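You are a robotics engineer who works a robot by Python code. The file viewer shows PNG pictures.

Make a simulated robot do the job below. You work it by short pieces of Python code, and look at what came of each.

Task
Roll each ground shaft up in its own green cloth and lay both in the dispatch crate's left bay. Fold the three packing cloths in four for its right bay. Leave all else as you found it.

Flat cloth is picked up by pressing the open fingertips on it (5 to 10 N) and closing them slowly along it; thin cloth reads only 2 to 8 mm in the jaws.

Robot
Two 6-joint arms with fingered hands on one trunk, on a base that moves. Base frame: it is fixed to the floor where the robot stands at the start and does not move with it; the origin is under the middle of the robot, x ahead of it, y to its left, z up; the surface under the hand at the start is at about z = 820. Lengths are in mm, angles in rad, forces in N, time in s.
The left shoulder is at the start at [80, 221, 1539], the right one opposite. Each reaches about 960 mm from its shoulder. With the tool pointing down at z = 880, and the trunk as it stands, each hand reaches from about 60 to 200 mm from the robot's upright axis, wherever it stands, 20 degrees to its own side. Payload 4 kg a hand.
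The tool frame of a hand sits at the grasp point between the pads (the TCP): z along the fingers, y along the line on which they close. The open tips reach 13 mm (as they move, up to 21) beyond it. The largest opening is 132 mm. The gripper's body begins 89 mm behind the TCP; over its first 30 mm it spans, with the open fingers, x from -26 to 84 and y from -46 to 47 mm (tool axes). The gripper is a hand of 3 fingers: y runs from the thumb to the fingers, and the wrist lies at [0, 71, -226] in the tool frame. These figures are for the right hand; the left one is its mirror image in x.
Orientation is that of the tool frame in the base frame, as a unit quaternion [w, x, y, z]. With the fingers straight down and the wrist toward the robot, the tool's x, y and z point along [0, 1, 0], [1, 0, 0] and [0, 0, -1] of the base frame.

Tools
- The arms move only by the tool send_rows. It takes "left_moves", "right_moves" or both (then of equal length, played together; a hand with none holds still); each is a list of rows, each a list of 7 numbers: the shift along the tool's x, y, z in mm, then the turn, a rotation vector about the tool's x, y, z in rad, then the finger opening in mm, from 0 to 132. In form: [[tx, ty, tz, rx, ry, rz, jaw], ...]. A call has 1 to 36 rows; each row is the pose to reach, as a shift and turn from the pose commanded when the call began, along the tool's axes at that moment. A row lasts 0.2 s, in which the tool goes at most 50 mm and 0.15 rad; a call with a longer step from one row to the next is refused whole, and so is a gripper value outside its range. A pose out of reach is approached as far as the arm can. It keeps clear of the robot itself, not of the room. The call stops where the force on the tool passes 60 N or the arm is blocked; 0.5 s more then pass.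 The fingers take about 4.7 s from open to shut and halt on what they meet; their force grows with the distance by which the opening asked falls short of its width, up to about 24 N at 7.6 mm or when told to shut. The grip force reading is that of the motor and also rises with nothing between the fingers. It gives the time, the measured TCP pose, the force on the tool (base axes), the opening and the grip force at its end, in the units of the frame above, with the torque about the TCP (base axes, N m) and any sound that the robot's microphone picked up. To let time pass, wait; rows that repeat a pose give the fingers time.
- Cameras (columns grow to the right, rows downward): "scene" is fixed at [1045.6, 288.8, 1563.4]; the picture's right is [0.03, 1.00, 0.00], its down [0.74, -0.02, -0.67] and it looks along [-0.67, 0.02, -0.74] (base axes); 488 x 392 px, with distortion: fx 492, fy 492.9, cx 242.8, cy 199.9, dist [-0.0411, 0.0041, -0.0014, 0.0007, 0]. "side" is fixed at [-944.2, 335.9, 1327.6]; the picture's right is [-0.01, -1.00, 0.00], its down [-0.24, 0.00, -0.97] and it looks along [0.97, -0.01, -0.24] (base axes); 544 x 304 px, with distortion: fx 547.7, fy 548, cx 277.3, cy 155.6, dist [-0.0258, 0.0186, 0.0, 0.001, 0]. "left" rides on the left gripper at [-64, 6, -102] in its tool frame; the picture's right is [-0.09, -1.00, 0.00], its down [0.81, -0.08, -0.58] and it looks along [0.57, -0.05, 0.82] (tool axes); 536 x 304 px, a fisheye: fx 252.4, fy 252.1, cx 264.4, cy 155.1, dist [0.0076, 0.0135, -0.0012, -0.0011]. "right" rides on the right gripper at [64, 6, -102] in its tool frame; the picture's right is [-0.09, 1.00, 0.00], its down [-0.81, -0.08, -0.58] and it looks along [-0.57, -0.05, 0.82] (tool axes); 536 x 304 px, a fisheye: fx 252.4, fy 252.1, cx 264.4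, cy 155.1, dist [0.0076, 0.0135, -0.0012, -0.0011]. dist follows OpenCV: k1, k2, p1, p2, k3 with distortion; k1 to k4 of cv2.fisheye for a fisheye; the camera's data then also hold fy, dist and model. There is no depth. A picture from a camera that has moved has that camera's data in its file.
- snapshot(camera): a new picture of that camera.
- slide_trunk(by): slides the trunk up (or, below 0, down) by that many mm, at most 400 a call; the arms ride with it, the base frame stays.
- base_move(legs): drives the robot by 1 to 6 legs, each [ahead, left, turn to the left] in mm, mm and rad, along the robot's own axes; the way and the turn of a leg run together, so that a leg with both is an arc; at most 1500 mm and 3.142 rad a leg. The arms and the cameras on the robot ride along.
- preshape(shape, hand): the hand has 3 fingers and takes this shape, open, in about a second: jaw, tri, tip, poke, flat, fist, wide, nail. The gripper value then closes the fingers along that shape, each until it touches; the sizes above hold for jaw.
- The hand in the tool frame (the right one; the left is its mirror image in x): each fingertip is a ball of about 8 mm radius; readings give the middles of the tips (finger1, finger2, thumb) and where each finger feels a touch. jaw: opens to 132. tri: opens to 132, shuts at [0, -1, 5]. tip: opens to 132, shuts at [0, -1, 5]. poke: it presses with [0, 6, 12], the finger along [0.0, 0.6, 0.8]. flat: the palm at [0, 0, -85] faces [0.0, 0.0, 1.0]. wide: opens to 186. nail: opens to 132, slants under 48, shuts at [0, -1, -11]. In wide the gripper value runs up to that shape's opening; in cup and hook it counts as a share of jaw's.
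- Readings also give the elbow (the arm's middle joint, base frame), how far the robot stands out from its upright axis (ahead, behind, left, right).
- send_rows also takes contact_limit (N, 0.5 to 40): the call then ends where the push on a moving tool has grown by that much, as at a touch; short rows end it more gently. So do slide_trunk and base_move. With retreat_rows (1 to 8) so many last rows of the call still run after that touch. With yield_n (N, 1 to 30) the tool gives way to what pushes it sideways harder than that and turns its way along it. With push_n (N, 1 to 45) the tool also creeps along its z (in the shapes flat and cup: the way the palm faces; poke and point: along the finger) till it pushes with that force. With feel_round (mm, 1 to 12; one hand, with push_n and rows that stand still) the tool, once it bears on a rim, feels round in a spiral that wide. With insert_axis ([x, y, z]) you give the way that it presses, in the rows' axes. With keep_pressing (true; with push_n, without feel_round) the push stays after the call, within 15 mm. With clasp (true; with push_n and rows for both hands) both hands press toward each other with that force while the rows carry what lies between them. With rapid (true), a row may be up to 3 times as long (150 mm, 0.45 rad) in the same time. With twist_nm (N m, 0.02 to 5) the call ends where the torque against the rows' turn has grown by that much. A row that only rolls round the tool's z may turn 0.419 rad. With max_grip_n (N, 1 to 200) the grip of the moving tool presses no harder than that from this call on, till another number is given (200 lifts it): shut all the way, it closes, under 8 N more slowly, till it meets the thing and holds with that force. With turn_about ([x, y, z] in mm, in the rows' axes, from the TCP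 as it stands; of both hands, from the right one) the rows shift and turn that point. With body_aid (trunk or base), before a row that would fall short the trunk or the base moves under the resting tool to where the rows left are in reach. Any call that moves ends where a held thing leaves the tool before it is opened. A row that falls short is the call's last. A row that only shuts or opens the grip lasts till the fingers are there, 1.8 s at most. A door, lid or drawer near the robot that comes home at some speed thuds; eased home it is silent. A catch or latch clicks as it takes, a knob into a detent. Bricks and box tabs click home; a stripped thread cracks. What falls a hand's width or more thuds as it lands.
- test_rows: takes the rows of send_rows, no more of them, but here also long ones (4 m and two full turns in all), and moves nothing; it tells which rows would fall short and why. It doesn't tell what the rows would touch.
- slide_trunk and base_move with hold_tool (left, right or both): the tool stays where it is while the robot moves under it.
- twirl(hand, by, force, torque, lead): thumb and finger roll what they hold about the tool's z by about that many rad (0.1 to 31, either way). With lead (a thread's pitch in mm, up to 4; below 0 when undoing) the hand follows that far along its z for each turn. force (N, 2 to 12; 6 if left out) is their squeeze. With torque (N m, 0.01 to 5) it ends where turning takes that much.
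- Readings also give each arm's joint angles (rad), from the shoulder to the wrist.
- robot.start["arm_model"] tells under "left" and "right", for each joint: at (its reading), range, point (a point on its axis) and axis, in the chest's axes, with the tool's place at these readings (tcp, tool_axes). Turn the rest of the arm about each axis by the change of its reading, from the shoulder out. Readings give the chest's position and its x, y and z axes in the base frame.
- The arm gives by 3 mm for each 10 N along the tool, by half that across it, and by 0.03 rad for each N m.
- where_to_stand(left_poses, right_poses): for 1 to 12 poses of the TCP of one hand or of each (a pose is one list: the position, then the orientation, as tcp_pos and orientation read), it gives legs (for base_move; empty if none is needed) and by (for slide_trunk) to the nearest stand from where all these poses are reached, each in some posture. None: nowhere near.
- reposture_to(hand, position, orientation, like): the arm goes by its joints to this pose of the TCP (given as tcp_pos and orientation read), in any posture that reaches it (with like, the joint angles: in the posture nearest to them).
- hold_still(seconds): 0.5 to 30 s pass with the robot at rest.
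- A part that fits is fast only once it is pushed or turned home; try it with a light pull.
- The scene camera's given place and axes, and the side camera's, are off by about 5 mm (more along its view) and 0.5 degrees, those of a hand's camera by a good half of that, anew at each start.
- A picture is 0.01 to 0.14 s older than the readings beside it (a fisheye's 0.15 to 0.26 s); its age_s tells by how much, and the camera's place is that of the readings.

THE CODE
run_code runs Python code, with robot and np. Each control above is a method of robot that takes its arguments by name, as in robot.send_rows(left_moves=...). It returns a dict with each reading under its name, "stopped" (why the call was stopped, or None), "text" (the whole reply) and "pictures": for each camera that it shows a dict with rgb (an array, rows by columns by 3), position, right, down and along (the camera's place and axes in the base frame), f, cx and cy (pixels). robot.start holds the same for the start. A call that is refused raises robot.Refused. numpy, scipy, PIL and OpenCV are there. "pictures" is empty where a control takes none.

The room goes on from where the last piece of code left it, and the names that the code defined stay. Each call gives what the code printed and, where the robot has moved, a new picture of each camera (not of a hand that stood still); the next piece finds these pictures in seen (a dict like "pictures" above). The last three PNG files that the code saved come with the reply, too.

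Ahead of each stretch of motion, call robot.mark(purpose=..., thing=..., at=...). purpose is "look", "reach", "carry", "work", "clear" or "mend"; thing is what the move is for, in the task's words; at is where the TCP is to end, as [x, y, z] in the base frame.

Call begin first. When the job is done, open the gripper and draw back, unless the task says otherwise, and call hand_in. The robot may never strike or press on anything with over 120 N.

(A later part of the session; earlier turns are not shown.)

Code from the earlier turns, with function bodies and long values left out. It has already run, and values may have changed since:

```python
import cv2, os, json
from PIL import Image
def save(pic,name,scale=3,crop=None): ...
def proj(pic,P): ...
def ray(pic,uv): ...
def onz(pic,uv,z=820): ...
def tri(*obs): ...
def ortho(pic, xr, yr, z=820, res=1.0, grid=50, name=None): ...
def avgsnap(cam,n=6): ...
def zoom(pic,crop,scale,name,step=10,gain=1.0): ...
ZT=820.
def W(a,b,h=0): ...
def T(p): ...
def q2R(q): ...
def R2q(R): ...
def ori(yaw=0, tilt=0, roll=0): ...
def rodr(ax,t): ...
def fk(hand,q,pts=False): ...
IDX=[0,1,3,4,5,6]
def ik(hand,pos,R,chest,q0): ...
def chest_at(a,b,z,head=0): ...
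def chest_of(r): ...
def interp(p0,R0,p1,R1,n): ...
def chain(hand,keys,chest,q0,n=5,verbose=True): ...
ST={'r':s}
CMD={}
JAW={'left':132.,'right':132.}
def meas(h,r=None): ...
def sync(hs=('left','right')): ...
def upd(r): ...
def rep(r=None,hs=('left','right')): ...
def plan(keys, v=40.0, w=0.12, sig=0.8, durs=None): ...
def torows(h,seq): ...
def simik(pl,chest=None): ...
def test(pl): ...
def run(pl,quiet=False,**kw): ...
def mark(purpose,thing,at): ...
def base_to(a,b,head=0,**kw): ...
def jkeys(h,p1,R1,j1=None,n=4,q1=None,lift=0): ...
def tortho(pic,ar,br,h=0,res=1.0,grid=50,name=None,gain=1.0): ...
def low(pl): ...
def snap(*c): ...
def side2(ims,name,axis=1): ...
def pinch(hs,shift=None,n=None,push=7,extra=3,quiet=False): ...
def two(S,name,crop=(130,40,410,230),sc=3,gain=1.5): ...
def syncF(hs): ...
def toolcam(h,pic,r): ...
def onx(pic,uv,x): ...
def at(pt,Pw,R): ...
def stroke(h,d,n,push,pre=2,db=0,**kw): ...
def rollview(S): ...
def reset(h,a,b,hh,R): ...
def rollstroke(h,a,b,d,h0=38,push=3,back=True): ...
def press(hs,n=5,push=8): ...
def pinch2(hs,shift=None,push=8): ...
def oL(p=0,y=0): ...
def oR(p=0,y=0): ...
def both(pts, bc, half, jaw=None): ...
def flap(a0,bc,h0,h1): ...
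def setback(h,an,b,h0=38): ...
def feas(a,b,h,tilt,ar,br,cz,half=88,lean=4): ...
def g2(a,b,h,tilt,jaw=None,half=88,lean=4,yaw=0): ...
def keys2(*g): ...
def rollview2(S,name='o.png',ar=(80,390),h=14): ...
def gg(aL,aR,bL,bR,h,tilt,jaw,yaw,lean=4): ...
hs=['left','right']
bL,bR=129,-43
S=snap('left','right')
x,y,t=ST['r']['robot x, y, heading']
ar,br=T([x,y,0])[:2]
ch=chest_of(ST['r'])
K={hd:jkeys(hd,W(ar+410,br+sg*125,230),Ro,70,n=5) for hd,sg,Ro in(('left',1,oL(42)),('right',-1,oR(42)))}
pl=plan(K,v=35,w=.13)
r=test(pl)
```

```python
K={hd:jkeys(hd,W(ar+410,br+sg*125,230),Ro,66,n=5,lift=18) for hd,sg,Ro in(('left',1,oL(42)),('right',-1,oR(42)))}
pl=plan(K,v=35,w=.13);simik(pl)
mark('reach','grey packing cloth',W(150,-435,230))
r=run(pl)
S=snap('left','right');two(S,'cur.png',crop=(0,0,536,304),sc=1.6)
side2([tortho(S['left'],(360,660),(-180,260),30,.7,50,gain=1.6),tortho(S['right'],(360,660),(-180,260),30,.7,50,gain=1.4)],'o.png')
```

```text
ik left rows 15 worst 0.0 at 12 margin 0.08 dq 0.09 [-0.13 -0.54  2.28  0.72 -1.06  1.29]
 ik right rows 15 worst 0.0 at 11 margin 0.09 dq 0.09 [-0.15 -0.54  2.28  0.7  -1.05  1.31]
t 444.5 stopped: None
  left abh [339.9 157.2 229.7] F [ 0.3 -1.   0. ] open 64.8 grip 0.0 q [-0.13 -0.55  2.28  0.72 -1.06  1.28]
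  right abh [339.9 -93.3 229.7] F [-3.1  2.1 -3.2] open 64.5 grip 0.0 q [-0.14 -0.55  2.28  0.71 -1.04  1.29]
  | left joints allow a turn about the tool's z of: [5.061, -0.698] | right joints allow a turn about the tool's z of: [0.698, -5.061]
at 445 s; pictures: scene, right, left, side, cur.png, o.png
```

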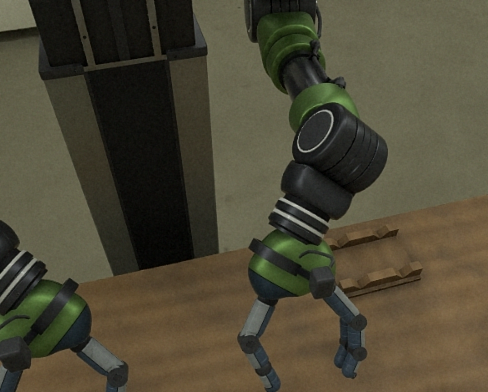

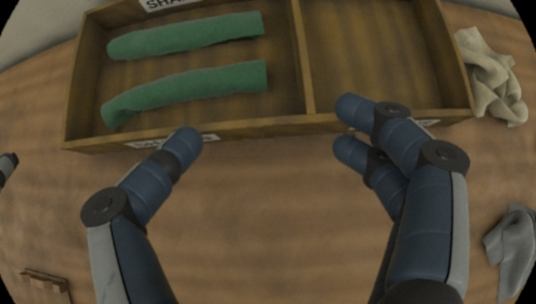

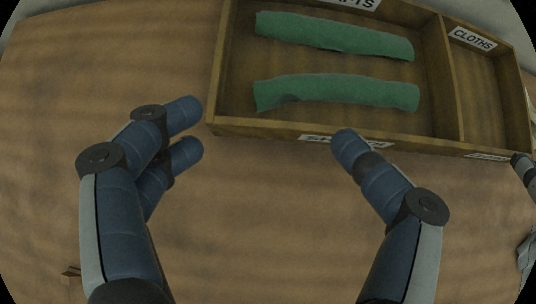

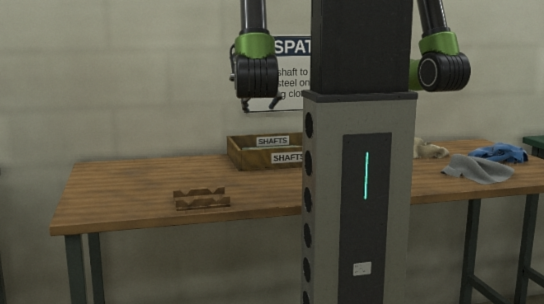

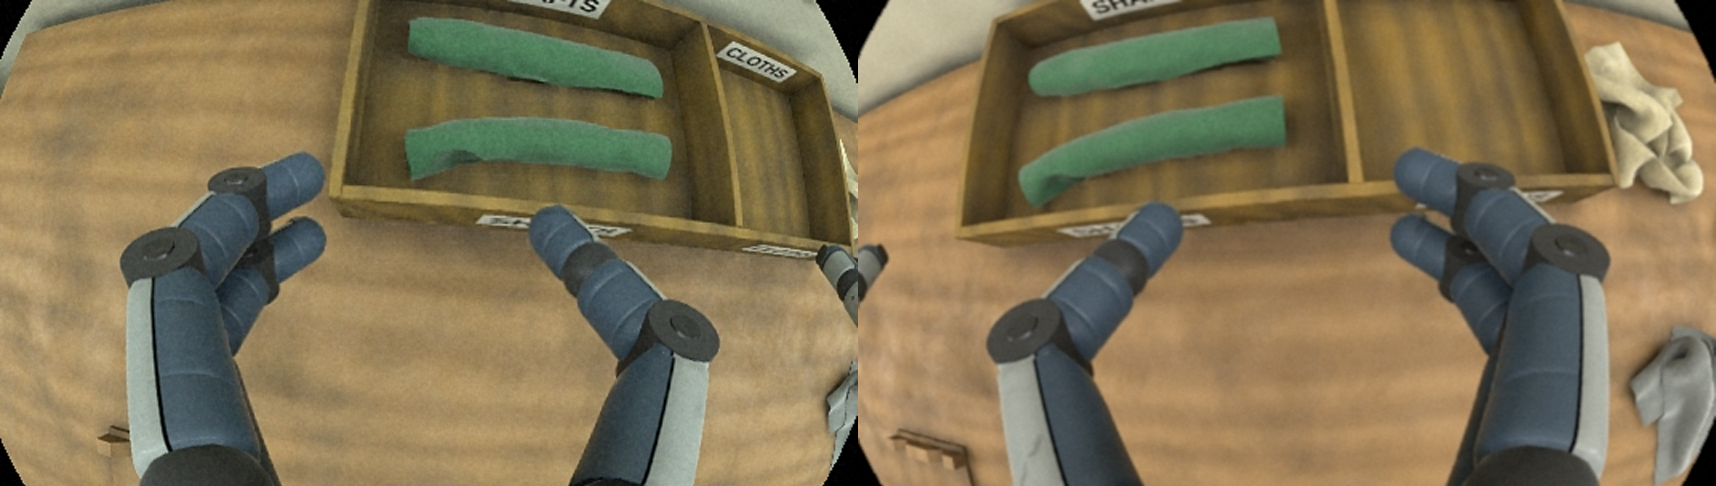

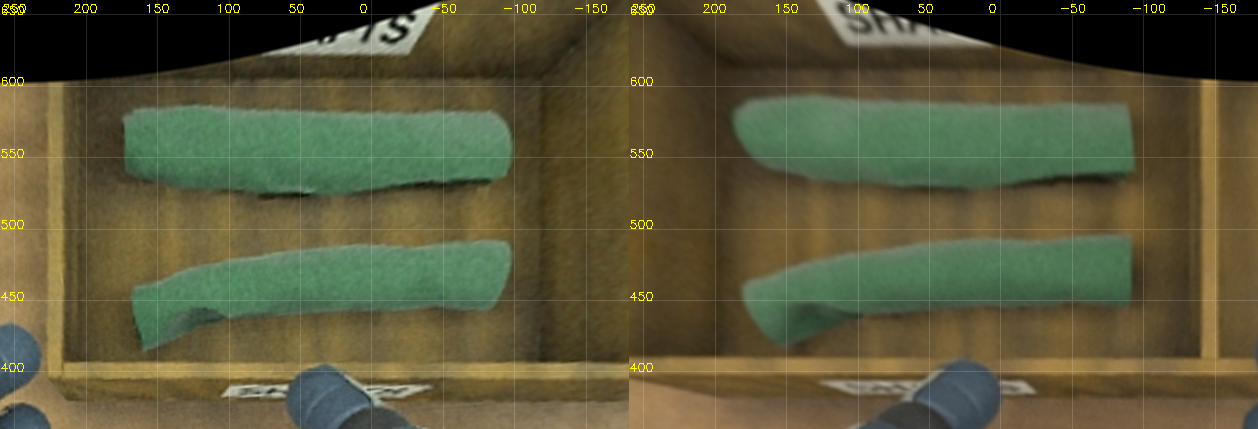

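```python
r=base_to(-290,-570)
S=snap('left','right','side');SG=S
two(S,'cur.png',crop=(0,0,536,304),sc=1.7)
side2([tortho(S['left'],(0,650),(-950,-330),8,.8,50,gain=1.6),tortho(S['right'],(0,650),(-950,-330),8,.8,50,gain=1.3)],'o.png')
```

```text
t 448.4 stopped: None
  left abh [ 116.8 -462.2  228.9] F [ 0.  -1.2  0.9] open 64.8 grip 0.1 q [-0.13 -0.55  2.28  0.72 -1.06  1.28]
  right abh [ 112.3 -712.4  229.7] F [-3.8  2.  -3. ] open 64.5 grip 0.0 q [-0.14 -0.55  2.28  0.71 -1.04  1.29]
  base ab [-297.8 -584.6] head -1.1 chest z 1538.7
at 448 s; pictures: scene, right, left, side, cur.png, o.png
```

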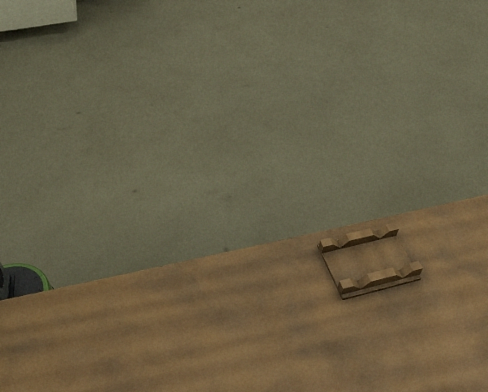

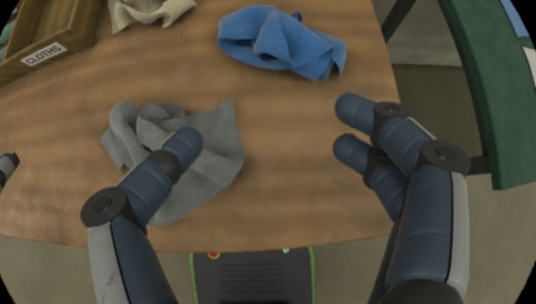

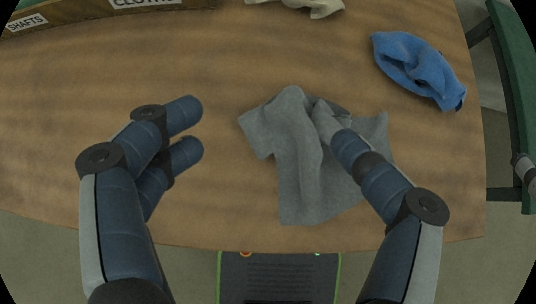

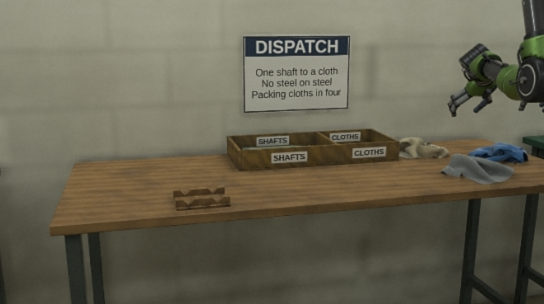

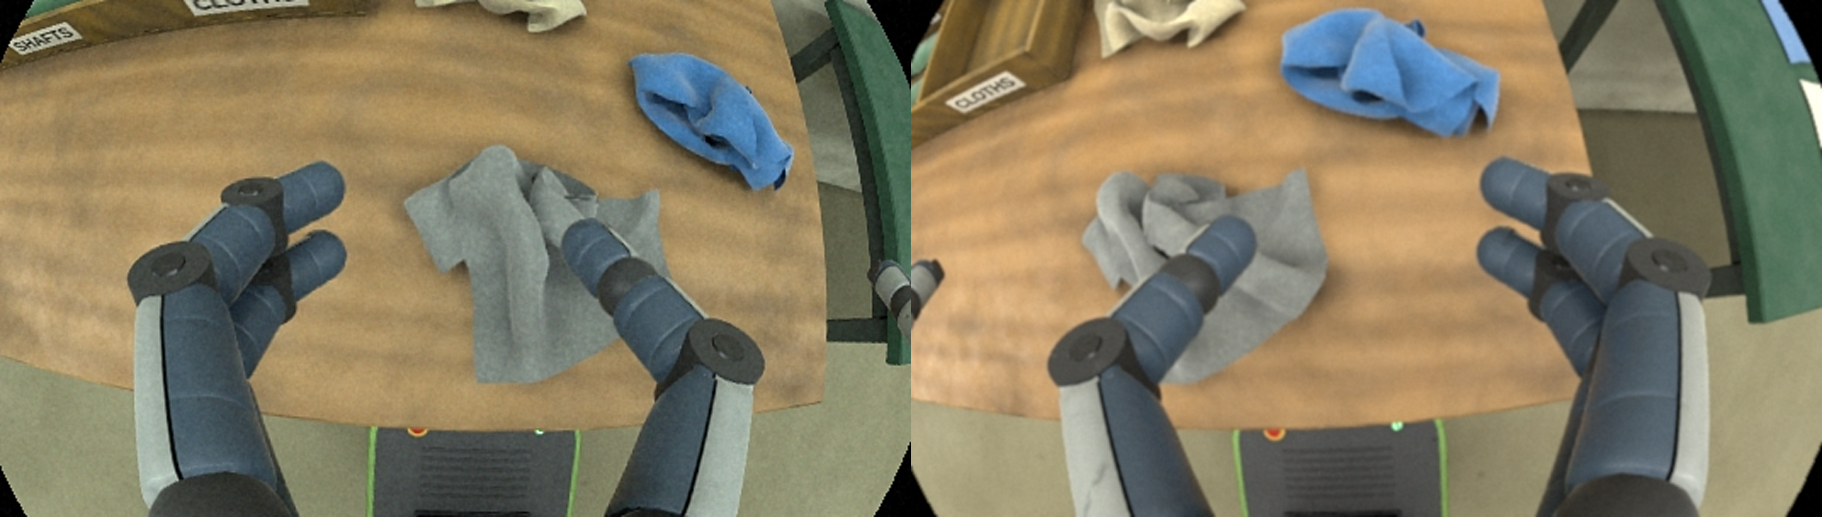

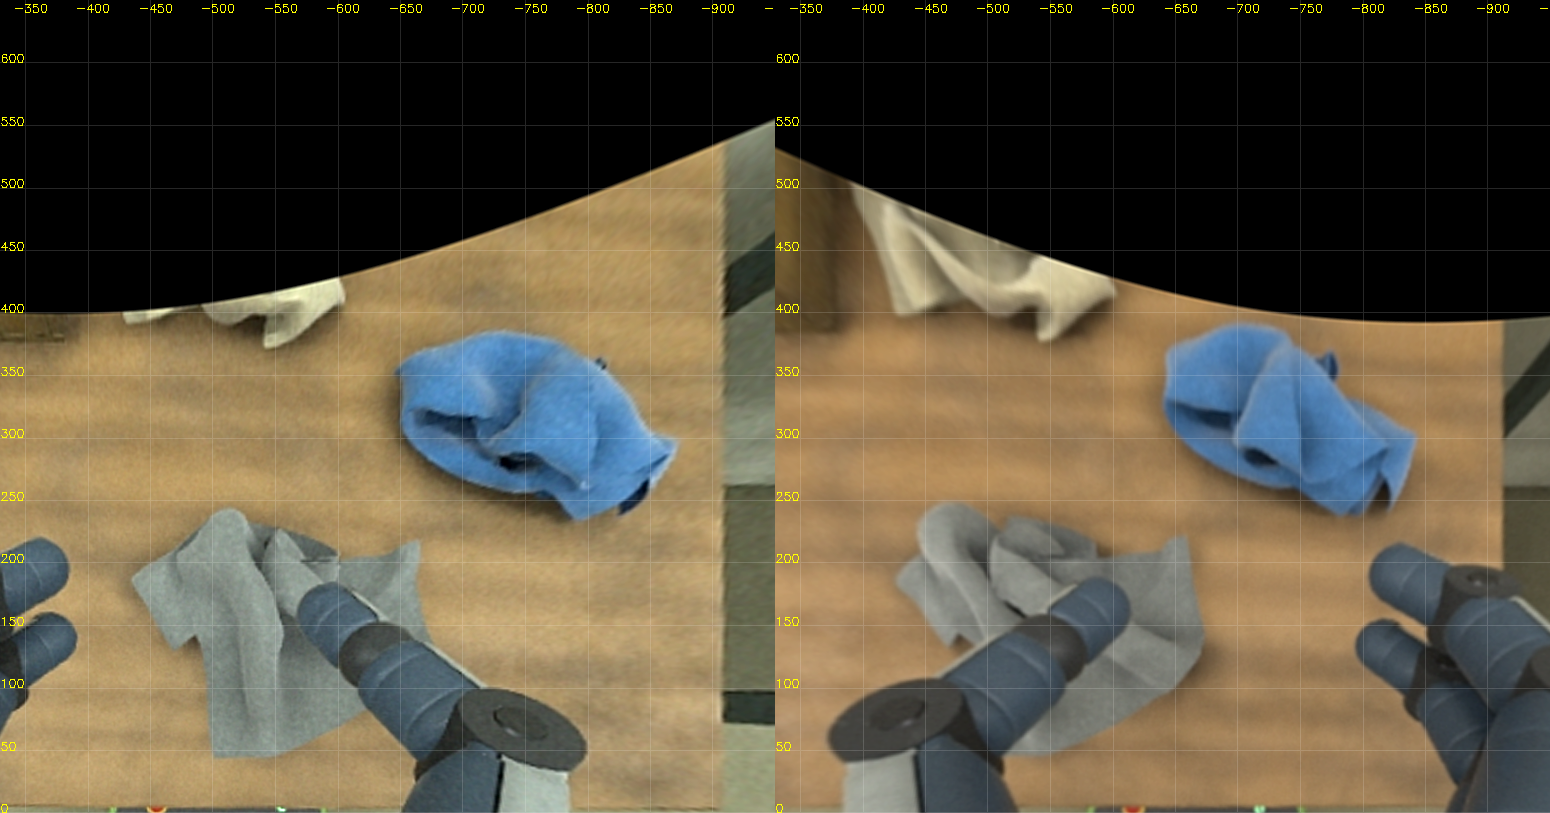

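```python
def enh(pic,crop,sc,name=None,lo=1,hi=99.5,step=10):
    im=pic['rgb'][crop[1]:crop[3],crop[0]:crop[2]].astype(np.float32)
    a,b=np.percentile(im,[lo,hi]);im=np.clip((im-a)/(b-a),0,1)*255
    im=cv2.resize(im,None,fx=sc,fy=sc,interpolation=cv2.INTER_CUBIC);im=np.ascontiguousarray(np.clip(im,0,255).astype(np.uint8))
    for u in range(int(np.ceil(crop[0]/step))*step,crop[2],step):
        c=int((u-crop[0]+.5)*sc);cv2.line(im,(c,0),(c,8),(255,255,0),1);cv2.putText(im,str(u),(c-12,20),0,.4,(255,255,0),1)
    for v in range(int(np.ceil(crop[1]/step))*step,crop[3],step):
        r=int((v-crop[1]+.5)*sc);cv2.line(im,(0,r),(8,r),(255,255,0),1);cv2.putText(im,str(v),(10,r+4),0,.4,(255,255,0),1)
    if name: Image.fromarray(im).save(name)
    return im
def avg(cam,n=6):
    ps=[robot.snapshot(camera=cam)['pictures'][cam] for i in range(n)]
    p=dict(ps[-1]);p['rgb']=np.mean([q['rgb'].astype(np.float32) for q in ps],0).round().astype(np.uint8);return p
SG={k:avg(k) for k in('left','right','side')}
side2([enh(SG['left'],(230,75,400,235),5),enh(SG['right'],(90,75,260,235),5)],'z.png')
enh(SG['side'],(390,125,540,195),9,'z2.png');
```

```text
at 448 s; pictures: z.png, z2.png
```

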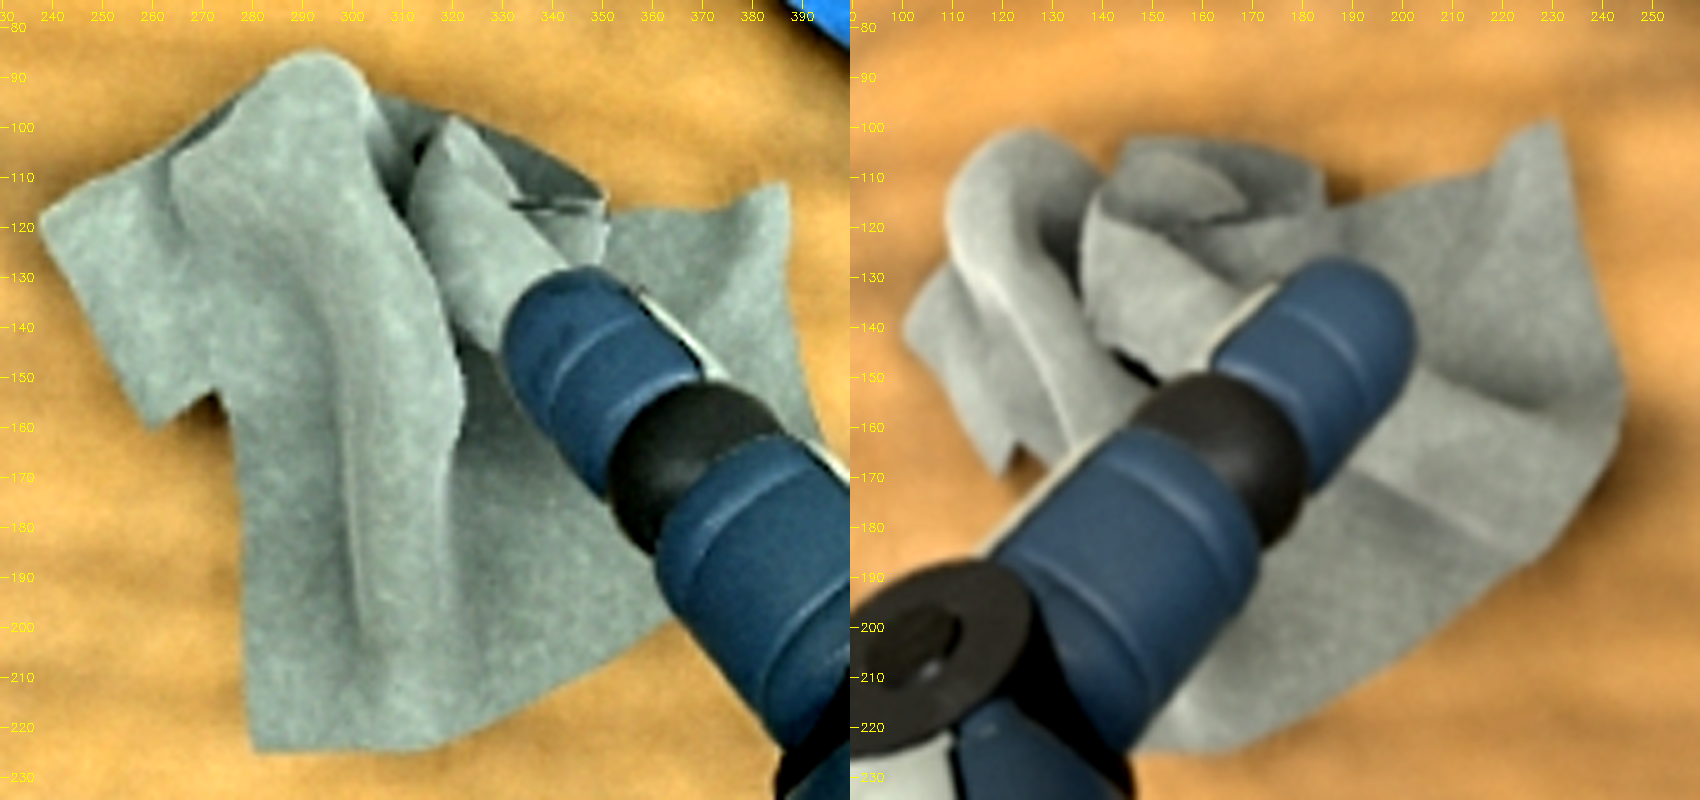

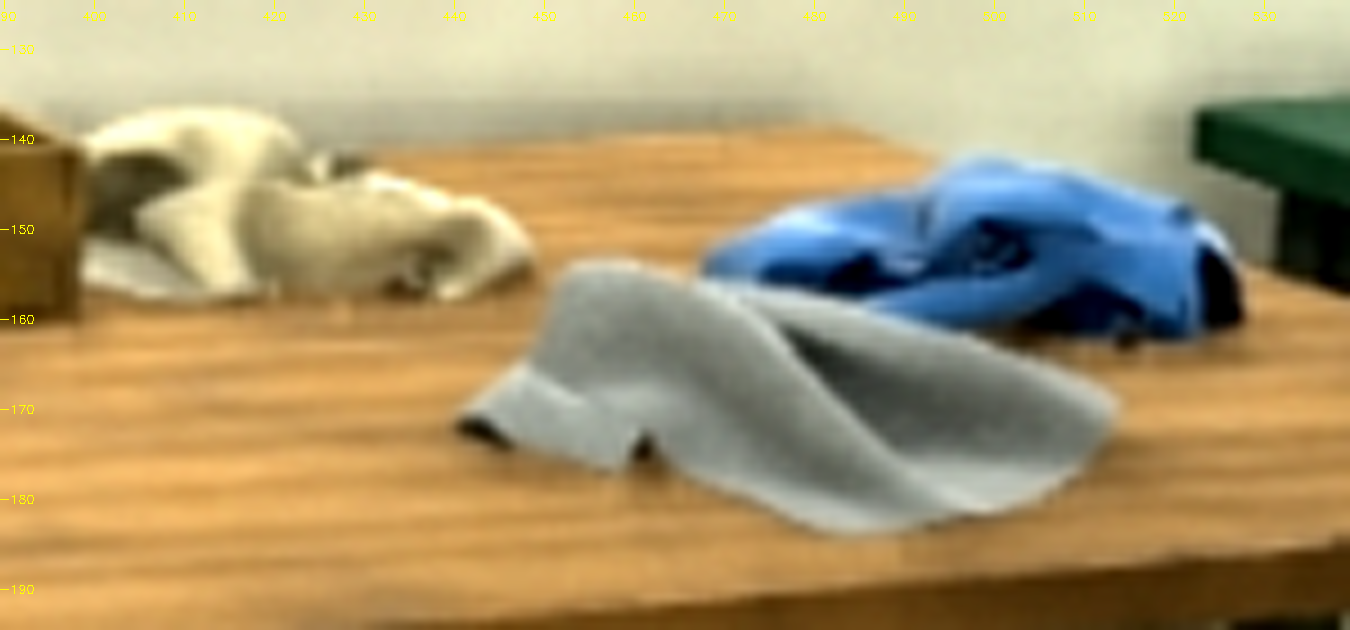

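```python
L,Rp=SG['left'],SG['right']
for nm,ul,ur in(('C2',(387,111),(231,98)),('C3',(237.5,117.5),(100,139)),('notch',(260,160),(120,170)),('top',(293,85),(125,100))):
    p,e=tri((L,ul),(Rp,ur));print(nm,T(p).round(1),e)
for u in((280,225),(315,224),(278,180),(364,200)): print('L',u,T(onz(L,u,ZT+2)).round(1))
for u in((165,225),(225,187),(245,155),(231,98),(218,108),(186,116)): print('R',u,T(onz(Rp,u,ZT+2)).round(1))
K={'left':jkeys('left',W(62,-520,70),oL(8),40,n=5),'right':jkeys('right',W(190,-650,72),ori(-8,16),40,n=5,lift=15)}
for hd in K: print([T(k[0]).round(0) for k in K[hd]])
pl=plan(K,v=30,w=.13);simik(pl);r=test(pl)
```

```text
C2 [ 217.2 -660.5   16.6] [1.9, 1.9]
C3 [ 185.2 -436.    19.7] [0.1, 0.1]
notch [ 132.  -469.5    7.2] [0.9, 0.9]
top [ 228.2 -505.7   47.6] [2.0, 2.0]
L (280, 225) [  42.9 -501.3    2. ]
L (315, 224) [  44.9 -551.     2. ]
L (278, 180) [ 105.2 -495.7    2. ]
L (364, 200) [  79.7 -625.7    2. ]
R (165, 225) [  45.1 -543.1    2. ]
R (225, 187) [  96.  -640.8    2. ]
R (245, 155) [ 138.3 -672.7    2. ]
R (231, 98) [ 224.9 -657.9    2. ]
R (218, 108) [ 211.7 -637.6    2. ]
R (186, 116) [ 206. -587.    2.]
[array([ 110., -476.,  191.]), array([ 101., -488.,  156.]), array([  90., -500.,  124.]), array([  77., -511.,   96.]), array([  62., -520.,   70.])]
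[array([ 135., -700.,  183.]), array([ 156., -687.,  144.]), array([ 172., -673.,  111.]), array([ 183., -661.,   86.]), array([ 190., -650.,   72.])]
 ik left rows 15 worst 0.0 at 0 margin 0.3 dq 0.04 [-0.32 -0.31  1.82  0.66 -1.21  1.72]
 ik right rows 15 worst 0.0 at 1 margin 0.1 dq 0.09 [-0.37  0.18  1.35  0.21 -1.91  0.52]
every row is in reach
left fingertips at the last pose, as now bent (base frame): [[727.0, -322.0, 886.0], [703.0, -326.0, 884.0], [734.0, -404.0, 886.0]]
right fingertips at the last pose, as now bent (base frame): [[916.0, -445.0, 899.0], [920.0, -469.0, 899.0], [840.0, -464.0, 877.0]]
at 448 s; pictures: scene, side
```

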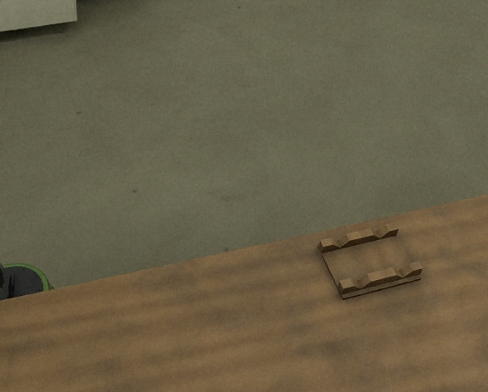

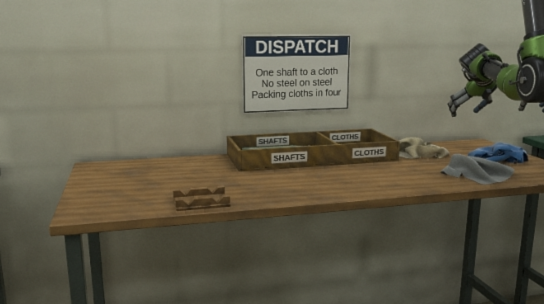

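```python
K={'left':jkeys('left',W(60,-520,62),oL(7,5),40,n=5),'right':jkeys('right',W(196,-650,70),ori(-5,15),40,n=5,lift=15)}
pl=plan(K,v=30,w=.13);simik(pl)
mark('reach','two corners of the grey packing cloth',W(58,-520,15))
r=run(pl)
S=snap('left','right');two(S,'cur.png',crop=(60,0,480,280),sc=2)
side2([tortho(S['left'],(0,200),(-640,-440),2,.3,25,gain=1.7),tortho(S['right'],(80,280),(-740,-540),8,.3,25,gain=1.4)],'o.png')
```

```text
ik left rows 15 worst 0.0 at 0 margin 0.3 dq 0.04 [-0.34 -0.31  1.8   0.64 -1.14  1.8 ]
 ik right rows 15 worst 0.0 at 7 margin 0.09 dq 0.09 [-0.36  0.21  1.31  0.19 -1.92  0.46]
t 451.7 stopped: None
  left abh [  59.7 -520.6   62. ] F [-0.  -0.2  0. ] open 40.5 grip 0.1 q [-0.35 -0.33  1.82  0.64 -1.13  1.8 ]
  right abh [ 195.7 -651.3   70.1] F [-1.   0.4 -1.5] open 40.0 grip 0.0 q [-0.36  0.2   1.34  0.19 -1.92  0.46]
  | left joints allow a turn about the tool's z of: [1.396, -0.698] | right joints allow a turn about the tool's z of: [2.443, -3.491]
at 452 s; pictures: scene, right, left, side, cur.png, o.png
```

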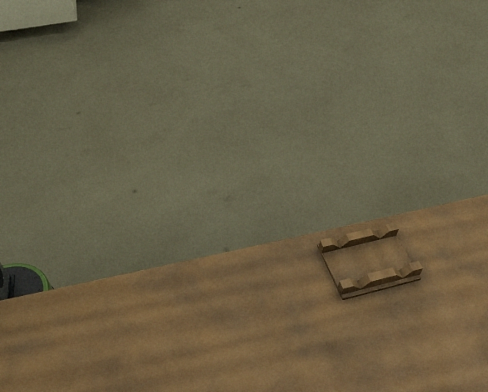

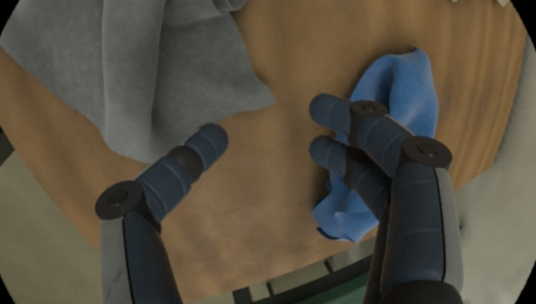

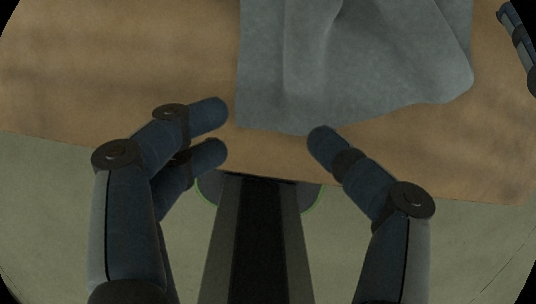

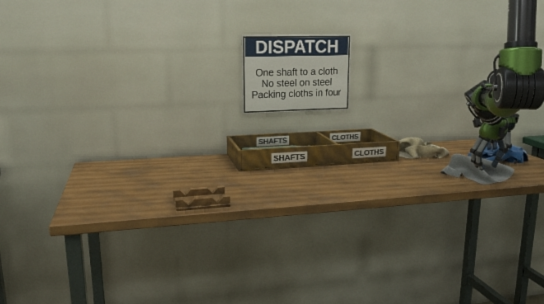

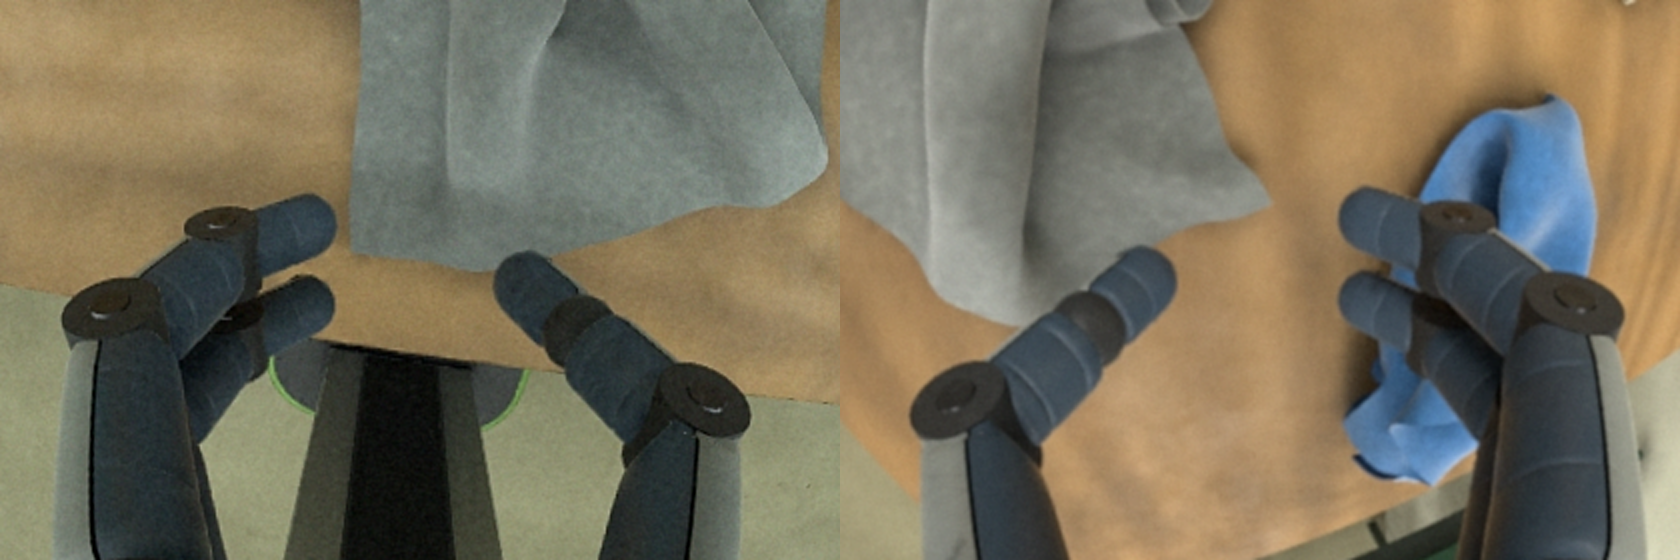

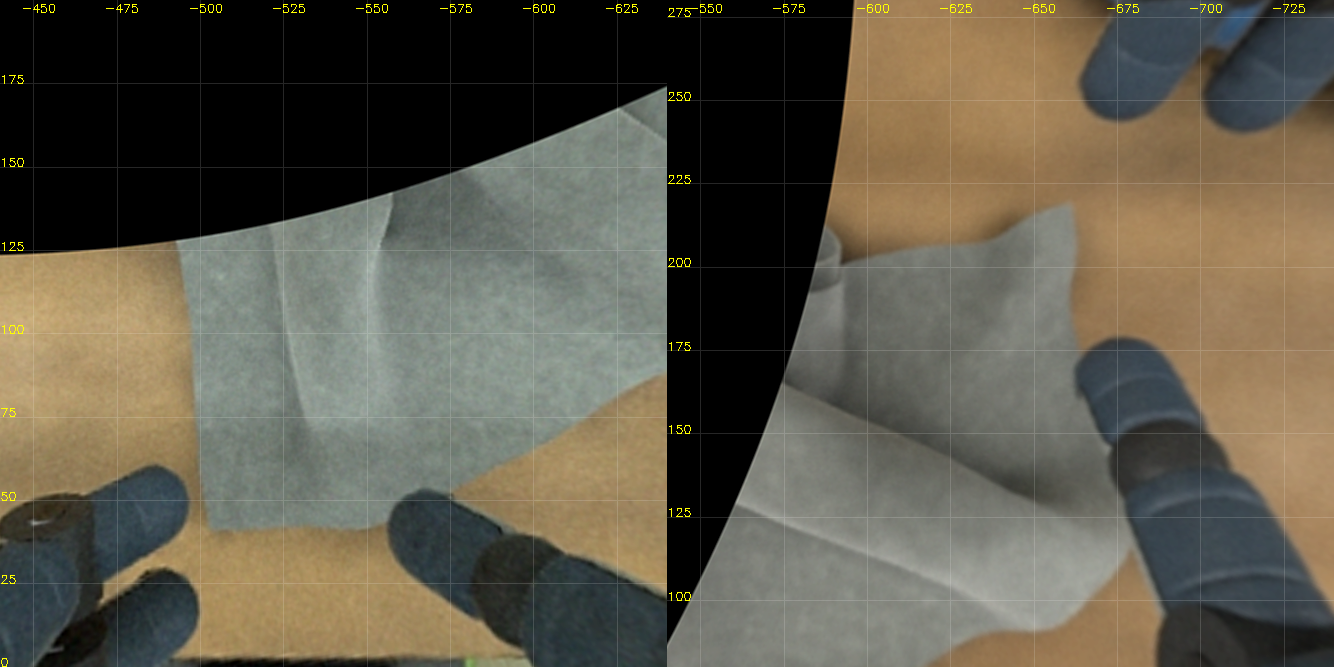

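```python
hs=['left','right']
def tips(hs=hs):
    for h in hs:
        p,R=meas(h);print('  ',h,[T(p+R@np.array(t)).round(1) for t in ST['r'][h+'_fingertips']])
K={'left':[(W(56,-525,20),ori(93,2.5),40)],'right':[(W(199,-648,20),ori(-3,3),40)]}
pl=plan(K,v=11,sig=.6);simik(pl)
r=run(pl,quiet=True)
r=press(hs,n=5,push=8);rep(r);tips()
syncF(hs)
r=pinch2(hs,{'left':-6,'right':-6},push=8)
S=snap('left','right');two(S,'cur.png')
```

```text
ik left rows 7 worst 0.0 at 6 margin 0.77 dq 0.04 [-0.34 -0.22  1.61  0.65 -1.18  1.8 ]
 ik right rows 7 worst 0.0 at 1 margin 0.09 dq 0.11 [-0.33  0.44  0.8   0.22 -1.85  0.36]
t 455.4 stopped: None
  left abh [  56.1 -526.    15.7] F [-3.  -0.6 11. ] open 40.5 grip 0.1 q [-0.35 -0.22  1.61  0.66 -1.17  1.78]
  right abh [ 198.9 -649.    16.6] F [-1.3 -0.2  7. ] open 40.0 grip 0.0 q [-0.32  0.44  0.79  0.22 -1.84  0.35]
  | left_mean force: [-1.39, -0.95, 6.41] | right_mean force: [-0.99, -0.51, 5.5] | left joints allow a turn about the tool's z of: [1.571, -0.873] | right joints allow a turn about the tool's z of: [2.618, -3.491]
   left [array([  66.8, -497.2,   12. ]), array([  41.9, -498.6,   11.8]), array([  57.2, -554.3,   10.3])]
   right [array([ 228.1, -638.3,   12.7]), array([ 226. , -663. ,   12.6]), array([ 169.6, -646.8,   11.2])]
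stop: stopped in row 2 (left hand): the held thing left the tool; the commanded pose is now the measured one
t 462.9 stopped: None
  left abh [  57.  -531.5   13. ] F [-1.   1.9  9. ] open 2.5 grip 24.2 q [-0.38 -0.22  1.6   0.64 -1.14  1.81]
  right abh [ 196.3 -648.6   14.4] F [ 0.4 -0.6  7.8] open 0.0 grip 23.5 q [-0.33  0.43  0.81  0.22 -1.84  0.36]
  | left_mean force: [-1.6, 1.44, 9.24] | right_mean force: [0.7, -0.39, 7.52] | right_touch: [-, [-11.3, 3.2, 12.0], -] | left joints allow a turn about the tool's z of: [1.745, -0.698] | right joints allow a turn about the tool's z of: [2.618, -3.491]
  tips [[-12.4, 6.0, 4.4], [11.4, 1.7, 2.3], [0.0, -1.7, 0.4]]
  tips [[12.8, 4.2, 4.5], [-11.4, 4.7, 5.0], [0.2, -7.4, 3.0]]
at 463 s; pictures: scene, right, left, side, cur.png
```

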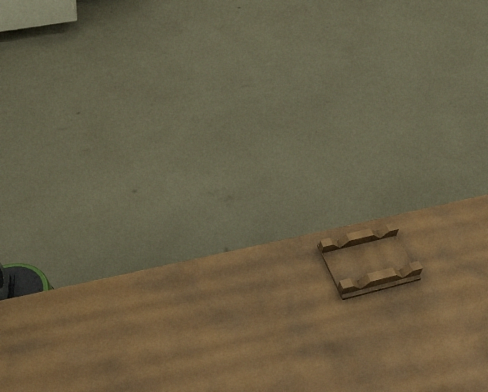

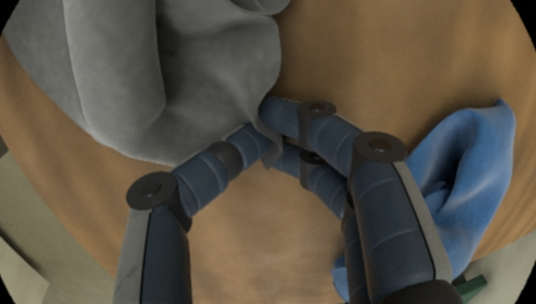

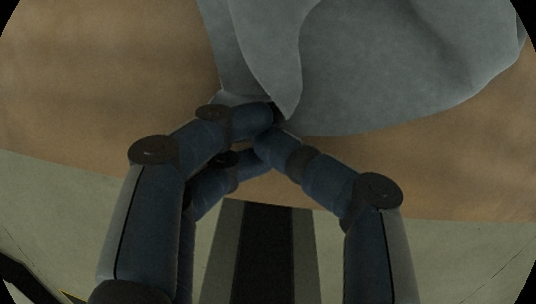

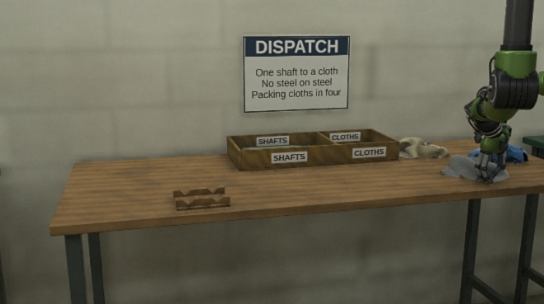

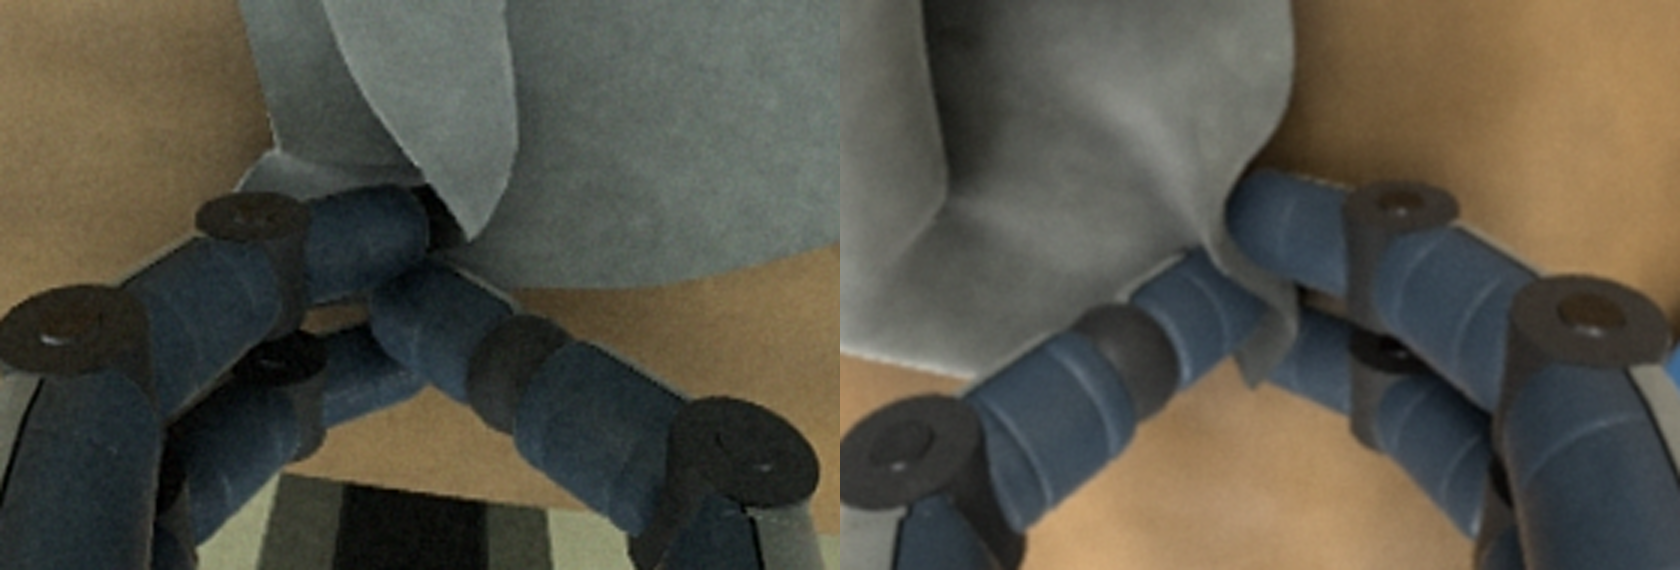

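```python
mark('work','grey packing cloth: lift by its corners',W(60,-528,42))
p,R=CMD['left']
r=run(plan({'left':[(W(60,-529,42),R,0)]},v=8,sig=.5))
S=snap('left','right');two(S,'cur.png');print(r['left_fingertips'])
```

```text
t 464.9 stopped: stopped in row 6 (left hand): the held thing left the tool; the commanded pose is now the measured one
  left abh [  60.  -529.4   40.9] F [-0.6 -0.7 -0.2] open 1.0 grip 24.0 q [-0.36 -0.23  1.69  0.62 -1.22  1.86]
  | left joints allow a turn about the tool's z of: [1.396, -0.873] | stopped in row 6 (left hand): the held thing left the tool; the commanded pose is now the measured one
[[-11.4, 2.0, 2.5], [12.0, 2.4, 2.9], [0.3, 0.1, -0.8]]
at 465 s; pictures: scene, left, side, cur.png
```

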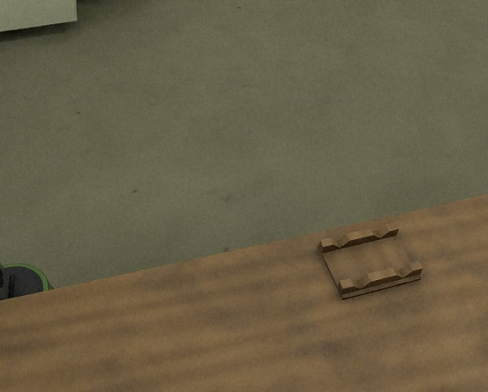

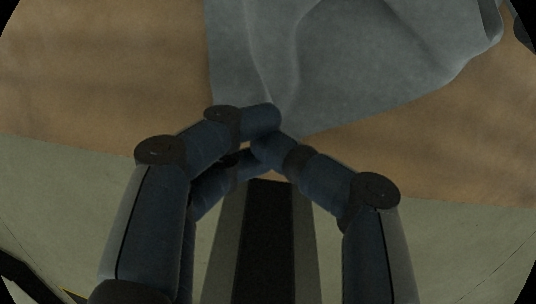

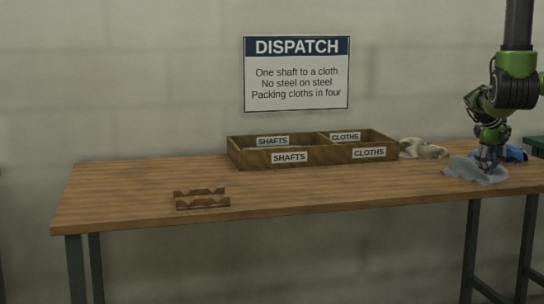

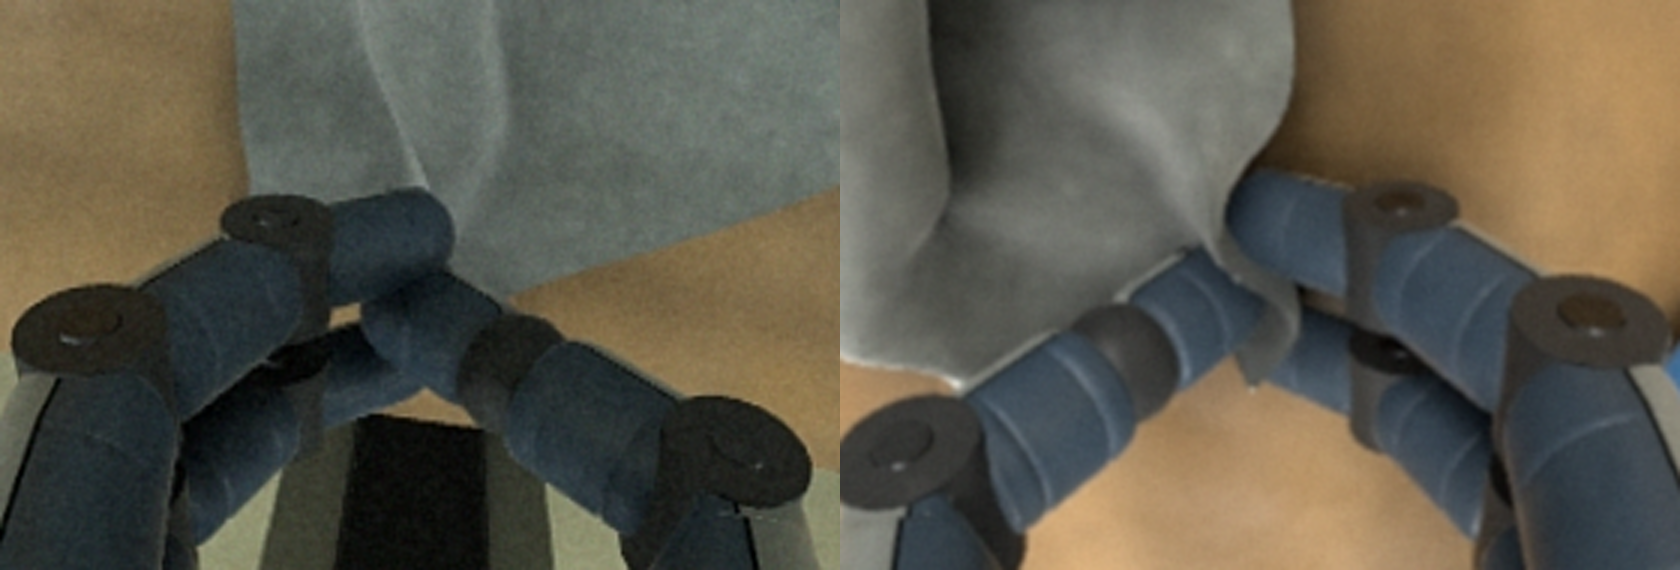

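```python
mark('mend','near corner of the grey packing cloth',W(68,-522,32))
r=run(plan({'left':[(W(68,-522,34),ori(93,0),42)]},v=8,sig=.5))
S=snap('left');tips(['left'])
side2([tortho(S['left'],(10,140),(-600,-450),2,.25,25,gain=1.8),cv2.resize(enh(S['left'],(130,0,410,182),3),(800,520))],'o.png')
```

```text
t 467.1 stopped: None
  left abh [  67.7 -521.9   34.1] F [-0.4 -0.2 -0.2] open 41.2 grip 0.0 q [-0.29 -0.22  1.66  0.69 -1.23  1.76]
  | left joints allow a turn about the tool's z of: [1.396, -0.873]
   left [array([  77.9, -493.7,   29. ]), array([  53.8, -494.5,   28.9]), array([  69.9, -551.4,   30.2])]
at 467 s; pictures: scene, left, side, o.png
```

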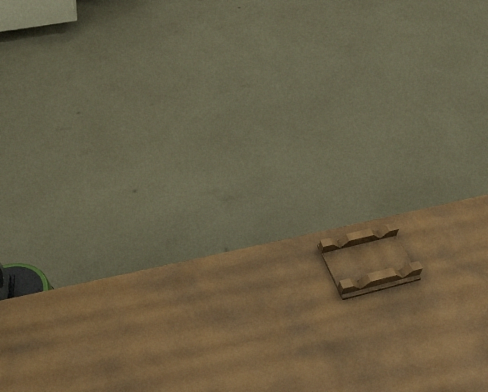

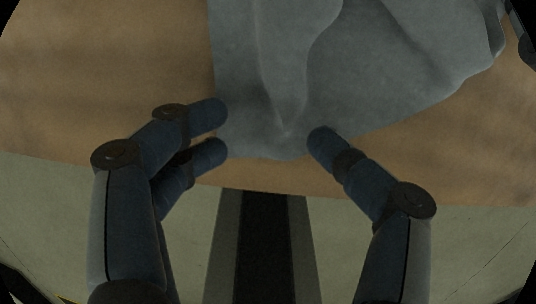

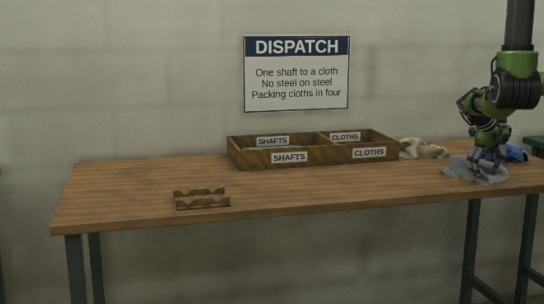

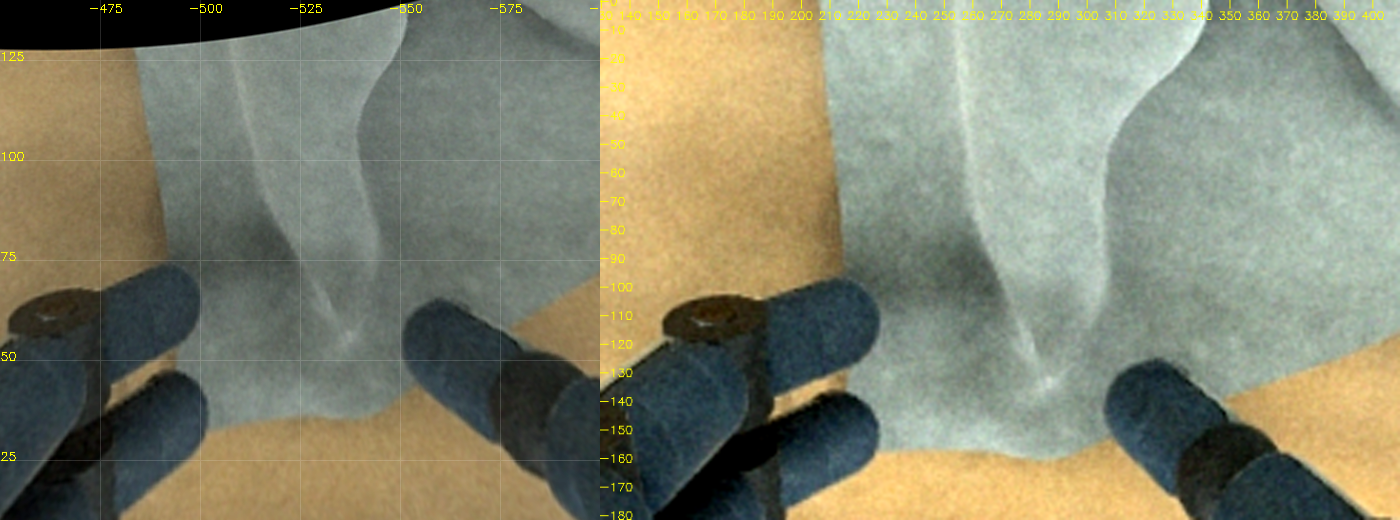

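```python
r=run(plan({'left':[(W(56,-516,19),ori(93,0),40)]},v=8,sig=.5),quiet=True)
r=press(['left'],n=5,push=8);rep(r,['left']);tips(['left'])
syncF(['left'])
r=pinch2(['left'],{'left':-11},push=8)
S=snap('left','right');two(S,'cur.png')
```

```text
t 469.6 stopped: None
  left abh [  55.5 -516.5   14.6] F [-2.2  0.1 10.4] open 40.5 grip 0.0 q [-0.28 -0.24  1.61  0.71 -1.19  1.71]
  | left_mean force: [-0.68, -0.36, 5.15] | left_touch: [-, [12.9, 28.0, 13.6], -] | right_mean force: [0.12, 0.47, 1.26] | left joints allow a turn about the tool's z of: [1.571, -0.873]
   left [array([  65.7, -488.4,    9.3]), array([  41.6, -489.2,    9.3]), array([  56.9, -546.1,   10. ])]
t 472.5 stopped: None
  left abh [  56.4 -526.4   11.2] F [-1.4  2.7  6.9] open 11.0 grip 24.2 q [-0.32 -0.23  1.59  0.7  -1.16  1.74]
  | left_mean force: [-2.06, 2.37, 7.68] | left_touch: [[-10.3, 6.4, 10.6], [12.9, 4.2, 11.0], -] | right_mean force: [-0.23, -0.01, 0.78] | left joints allow a turn about the tool's z of: [1.745, -0.873]
  tips [[-12.4, 8.6, 2.4], [11.8, 7.1, 2.8], [0.4, -3.8, 0.8]]
at 472 s; pictures: scene, left, side, cur.png
```

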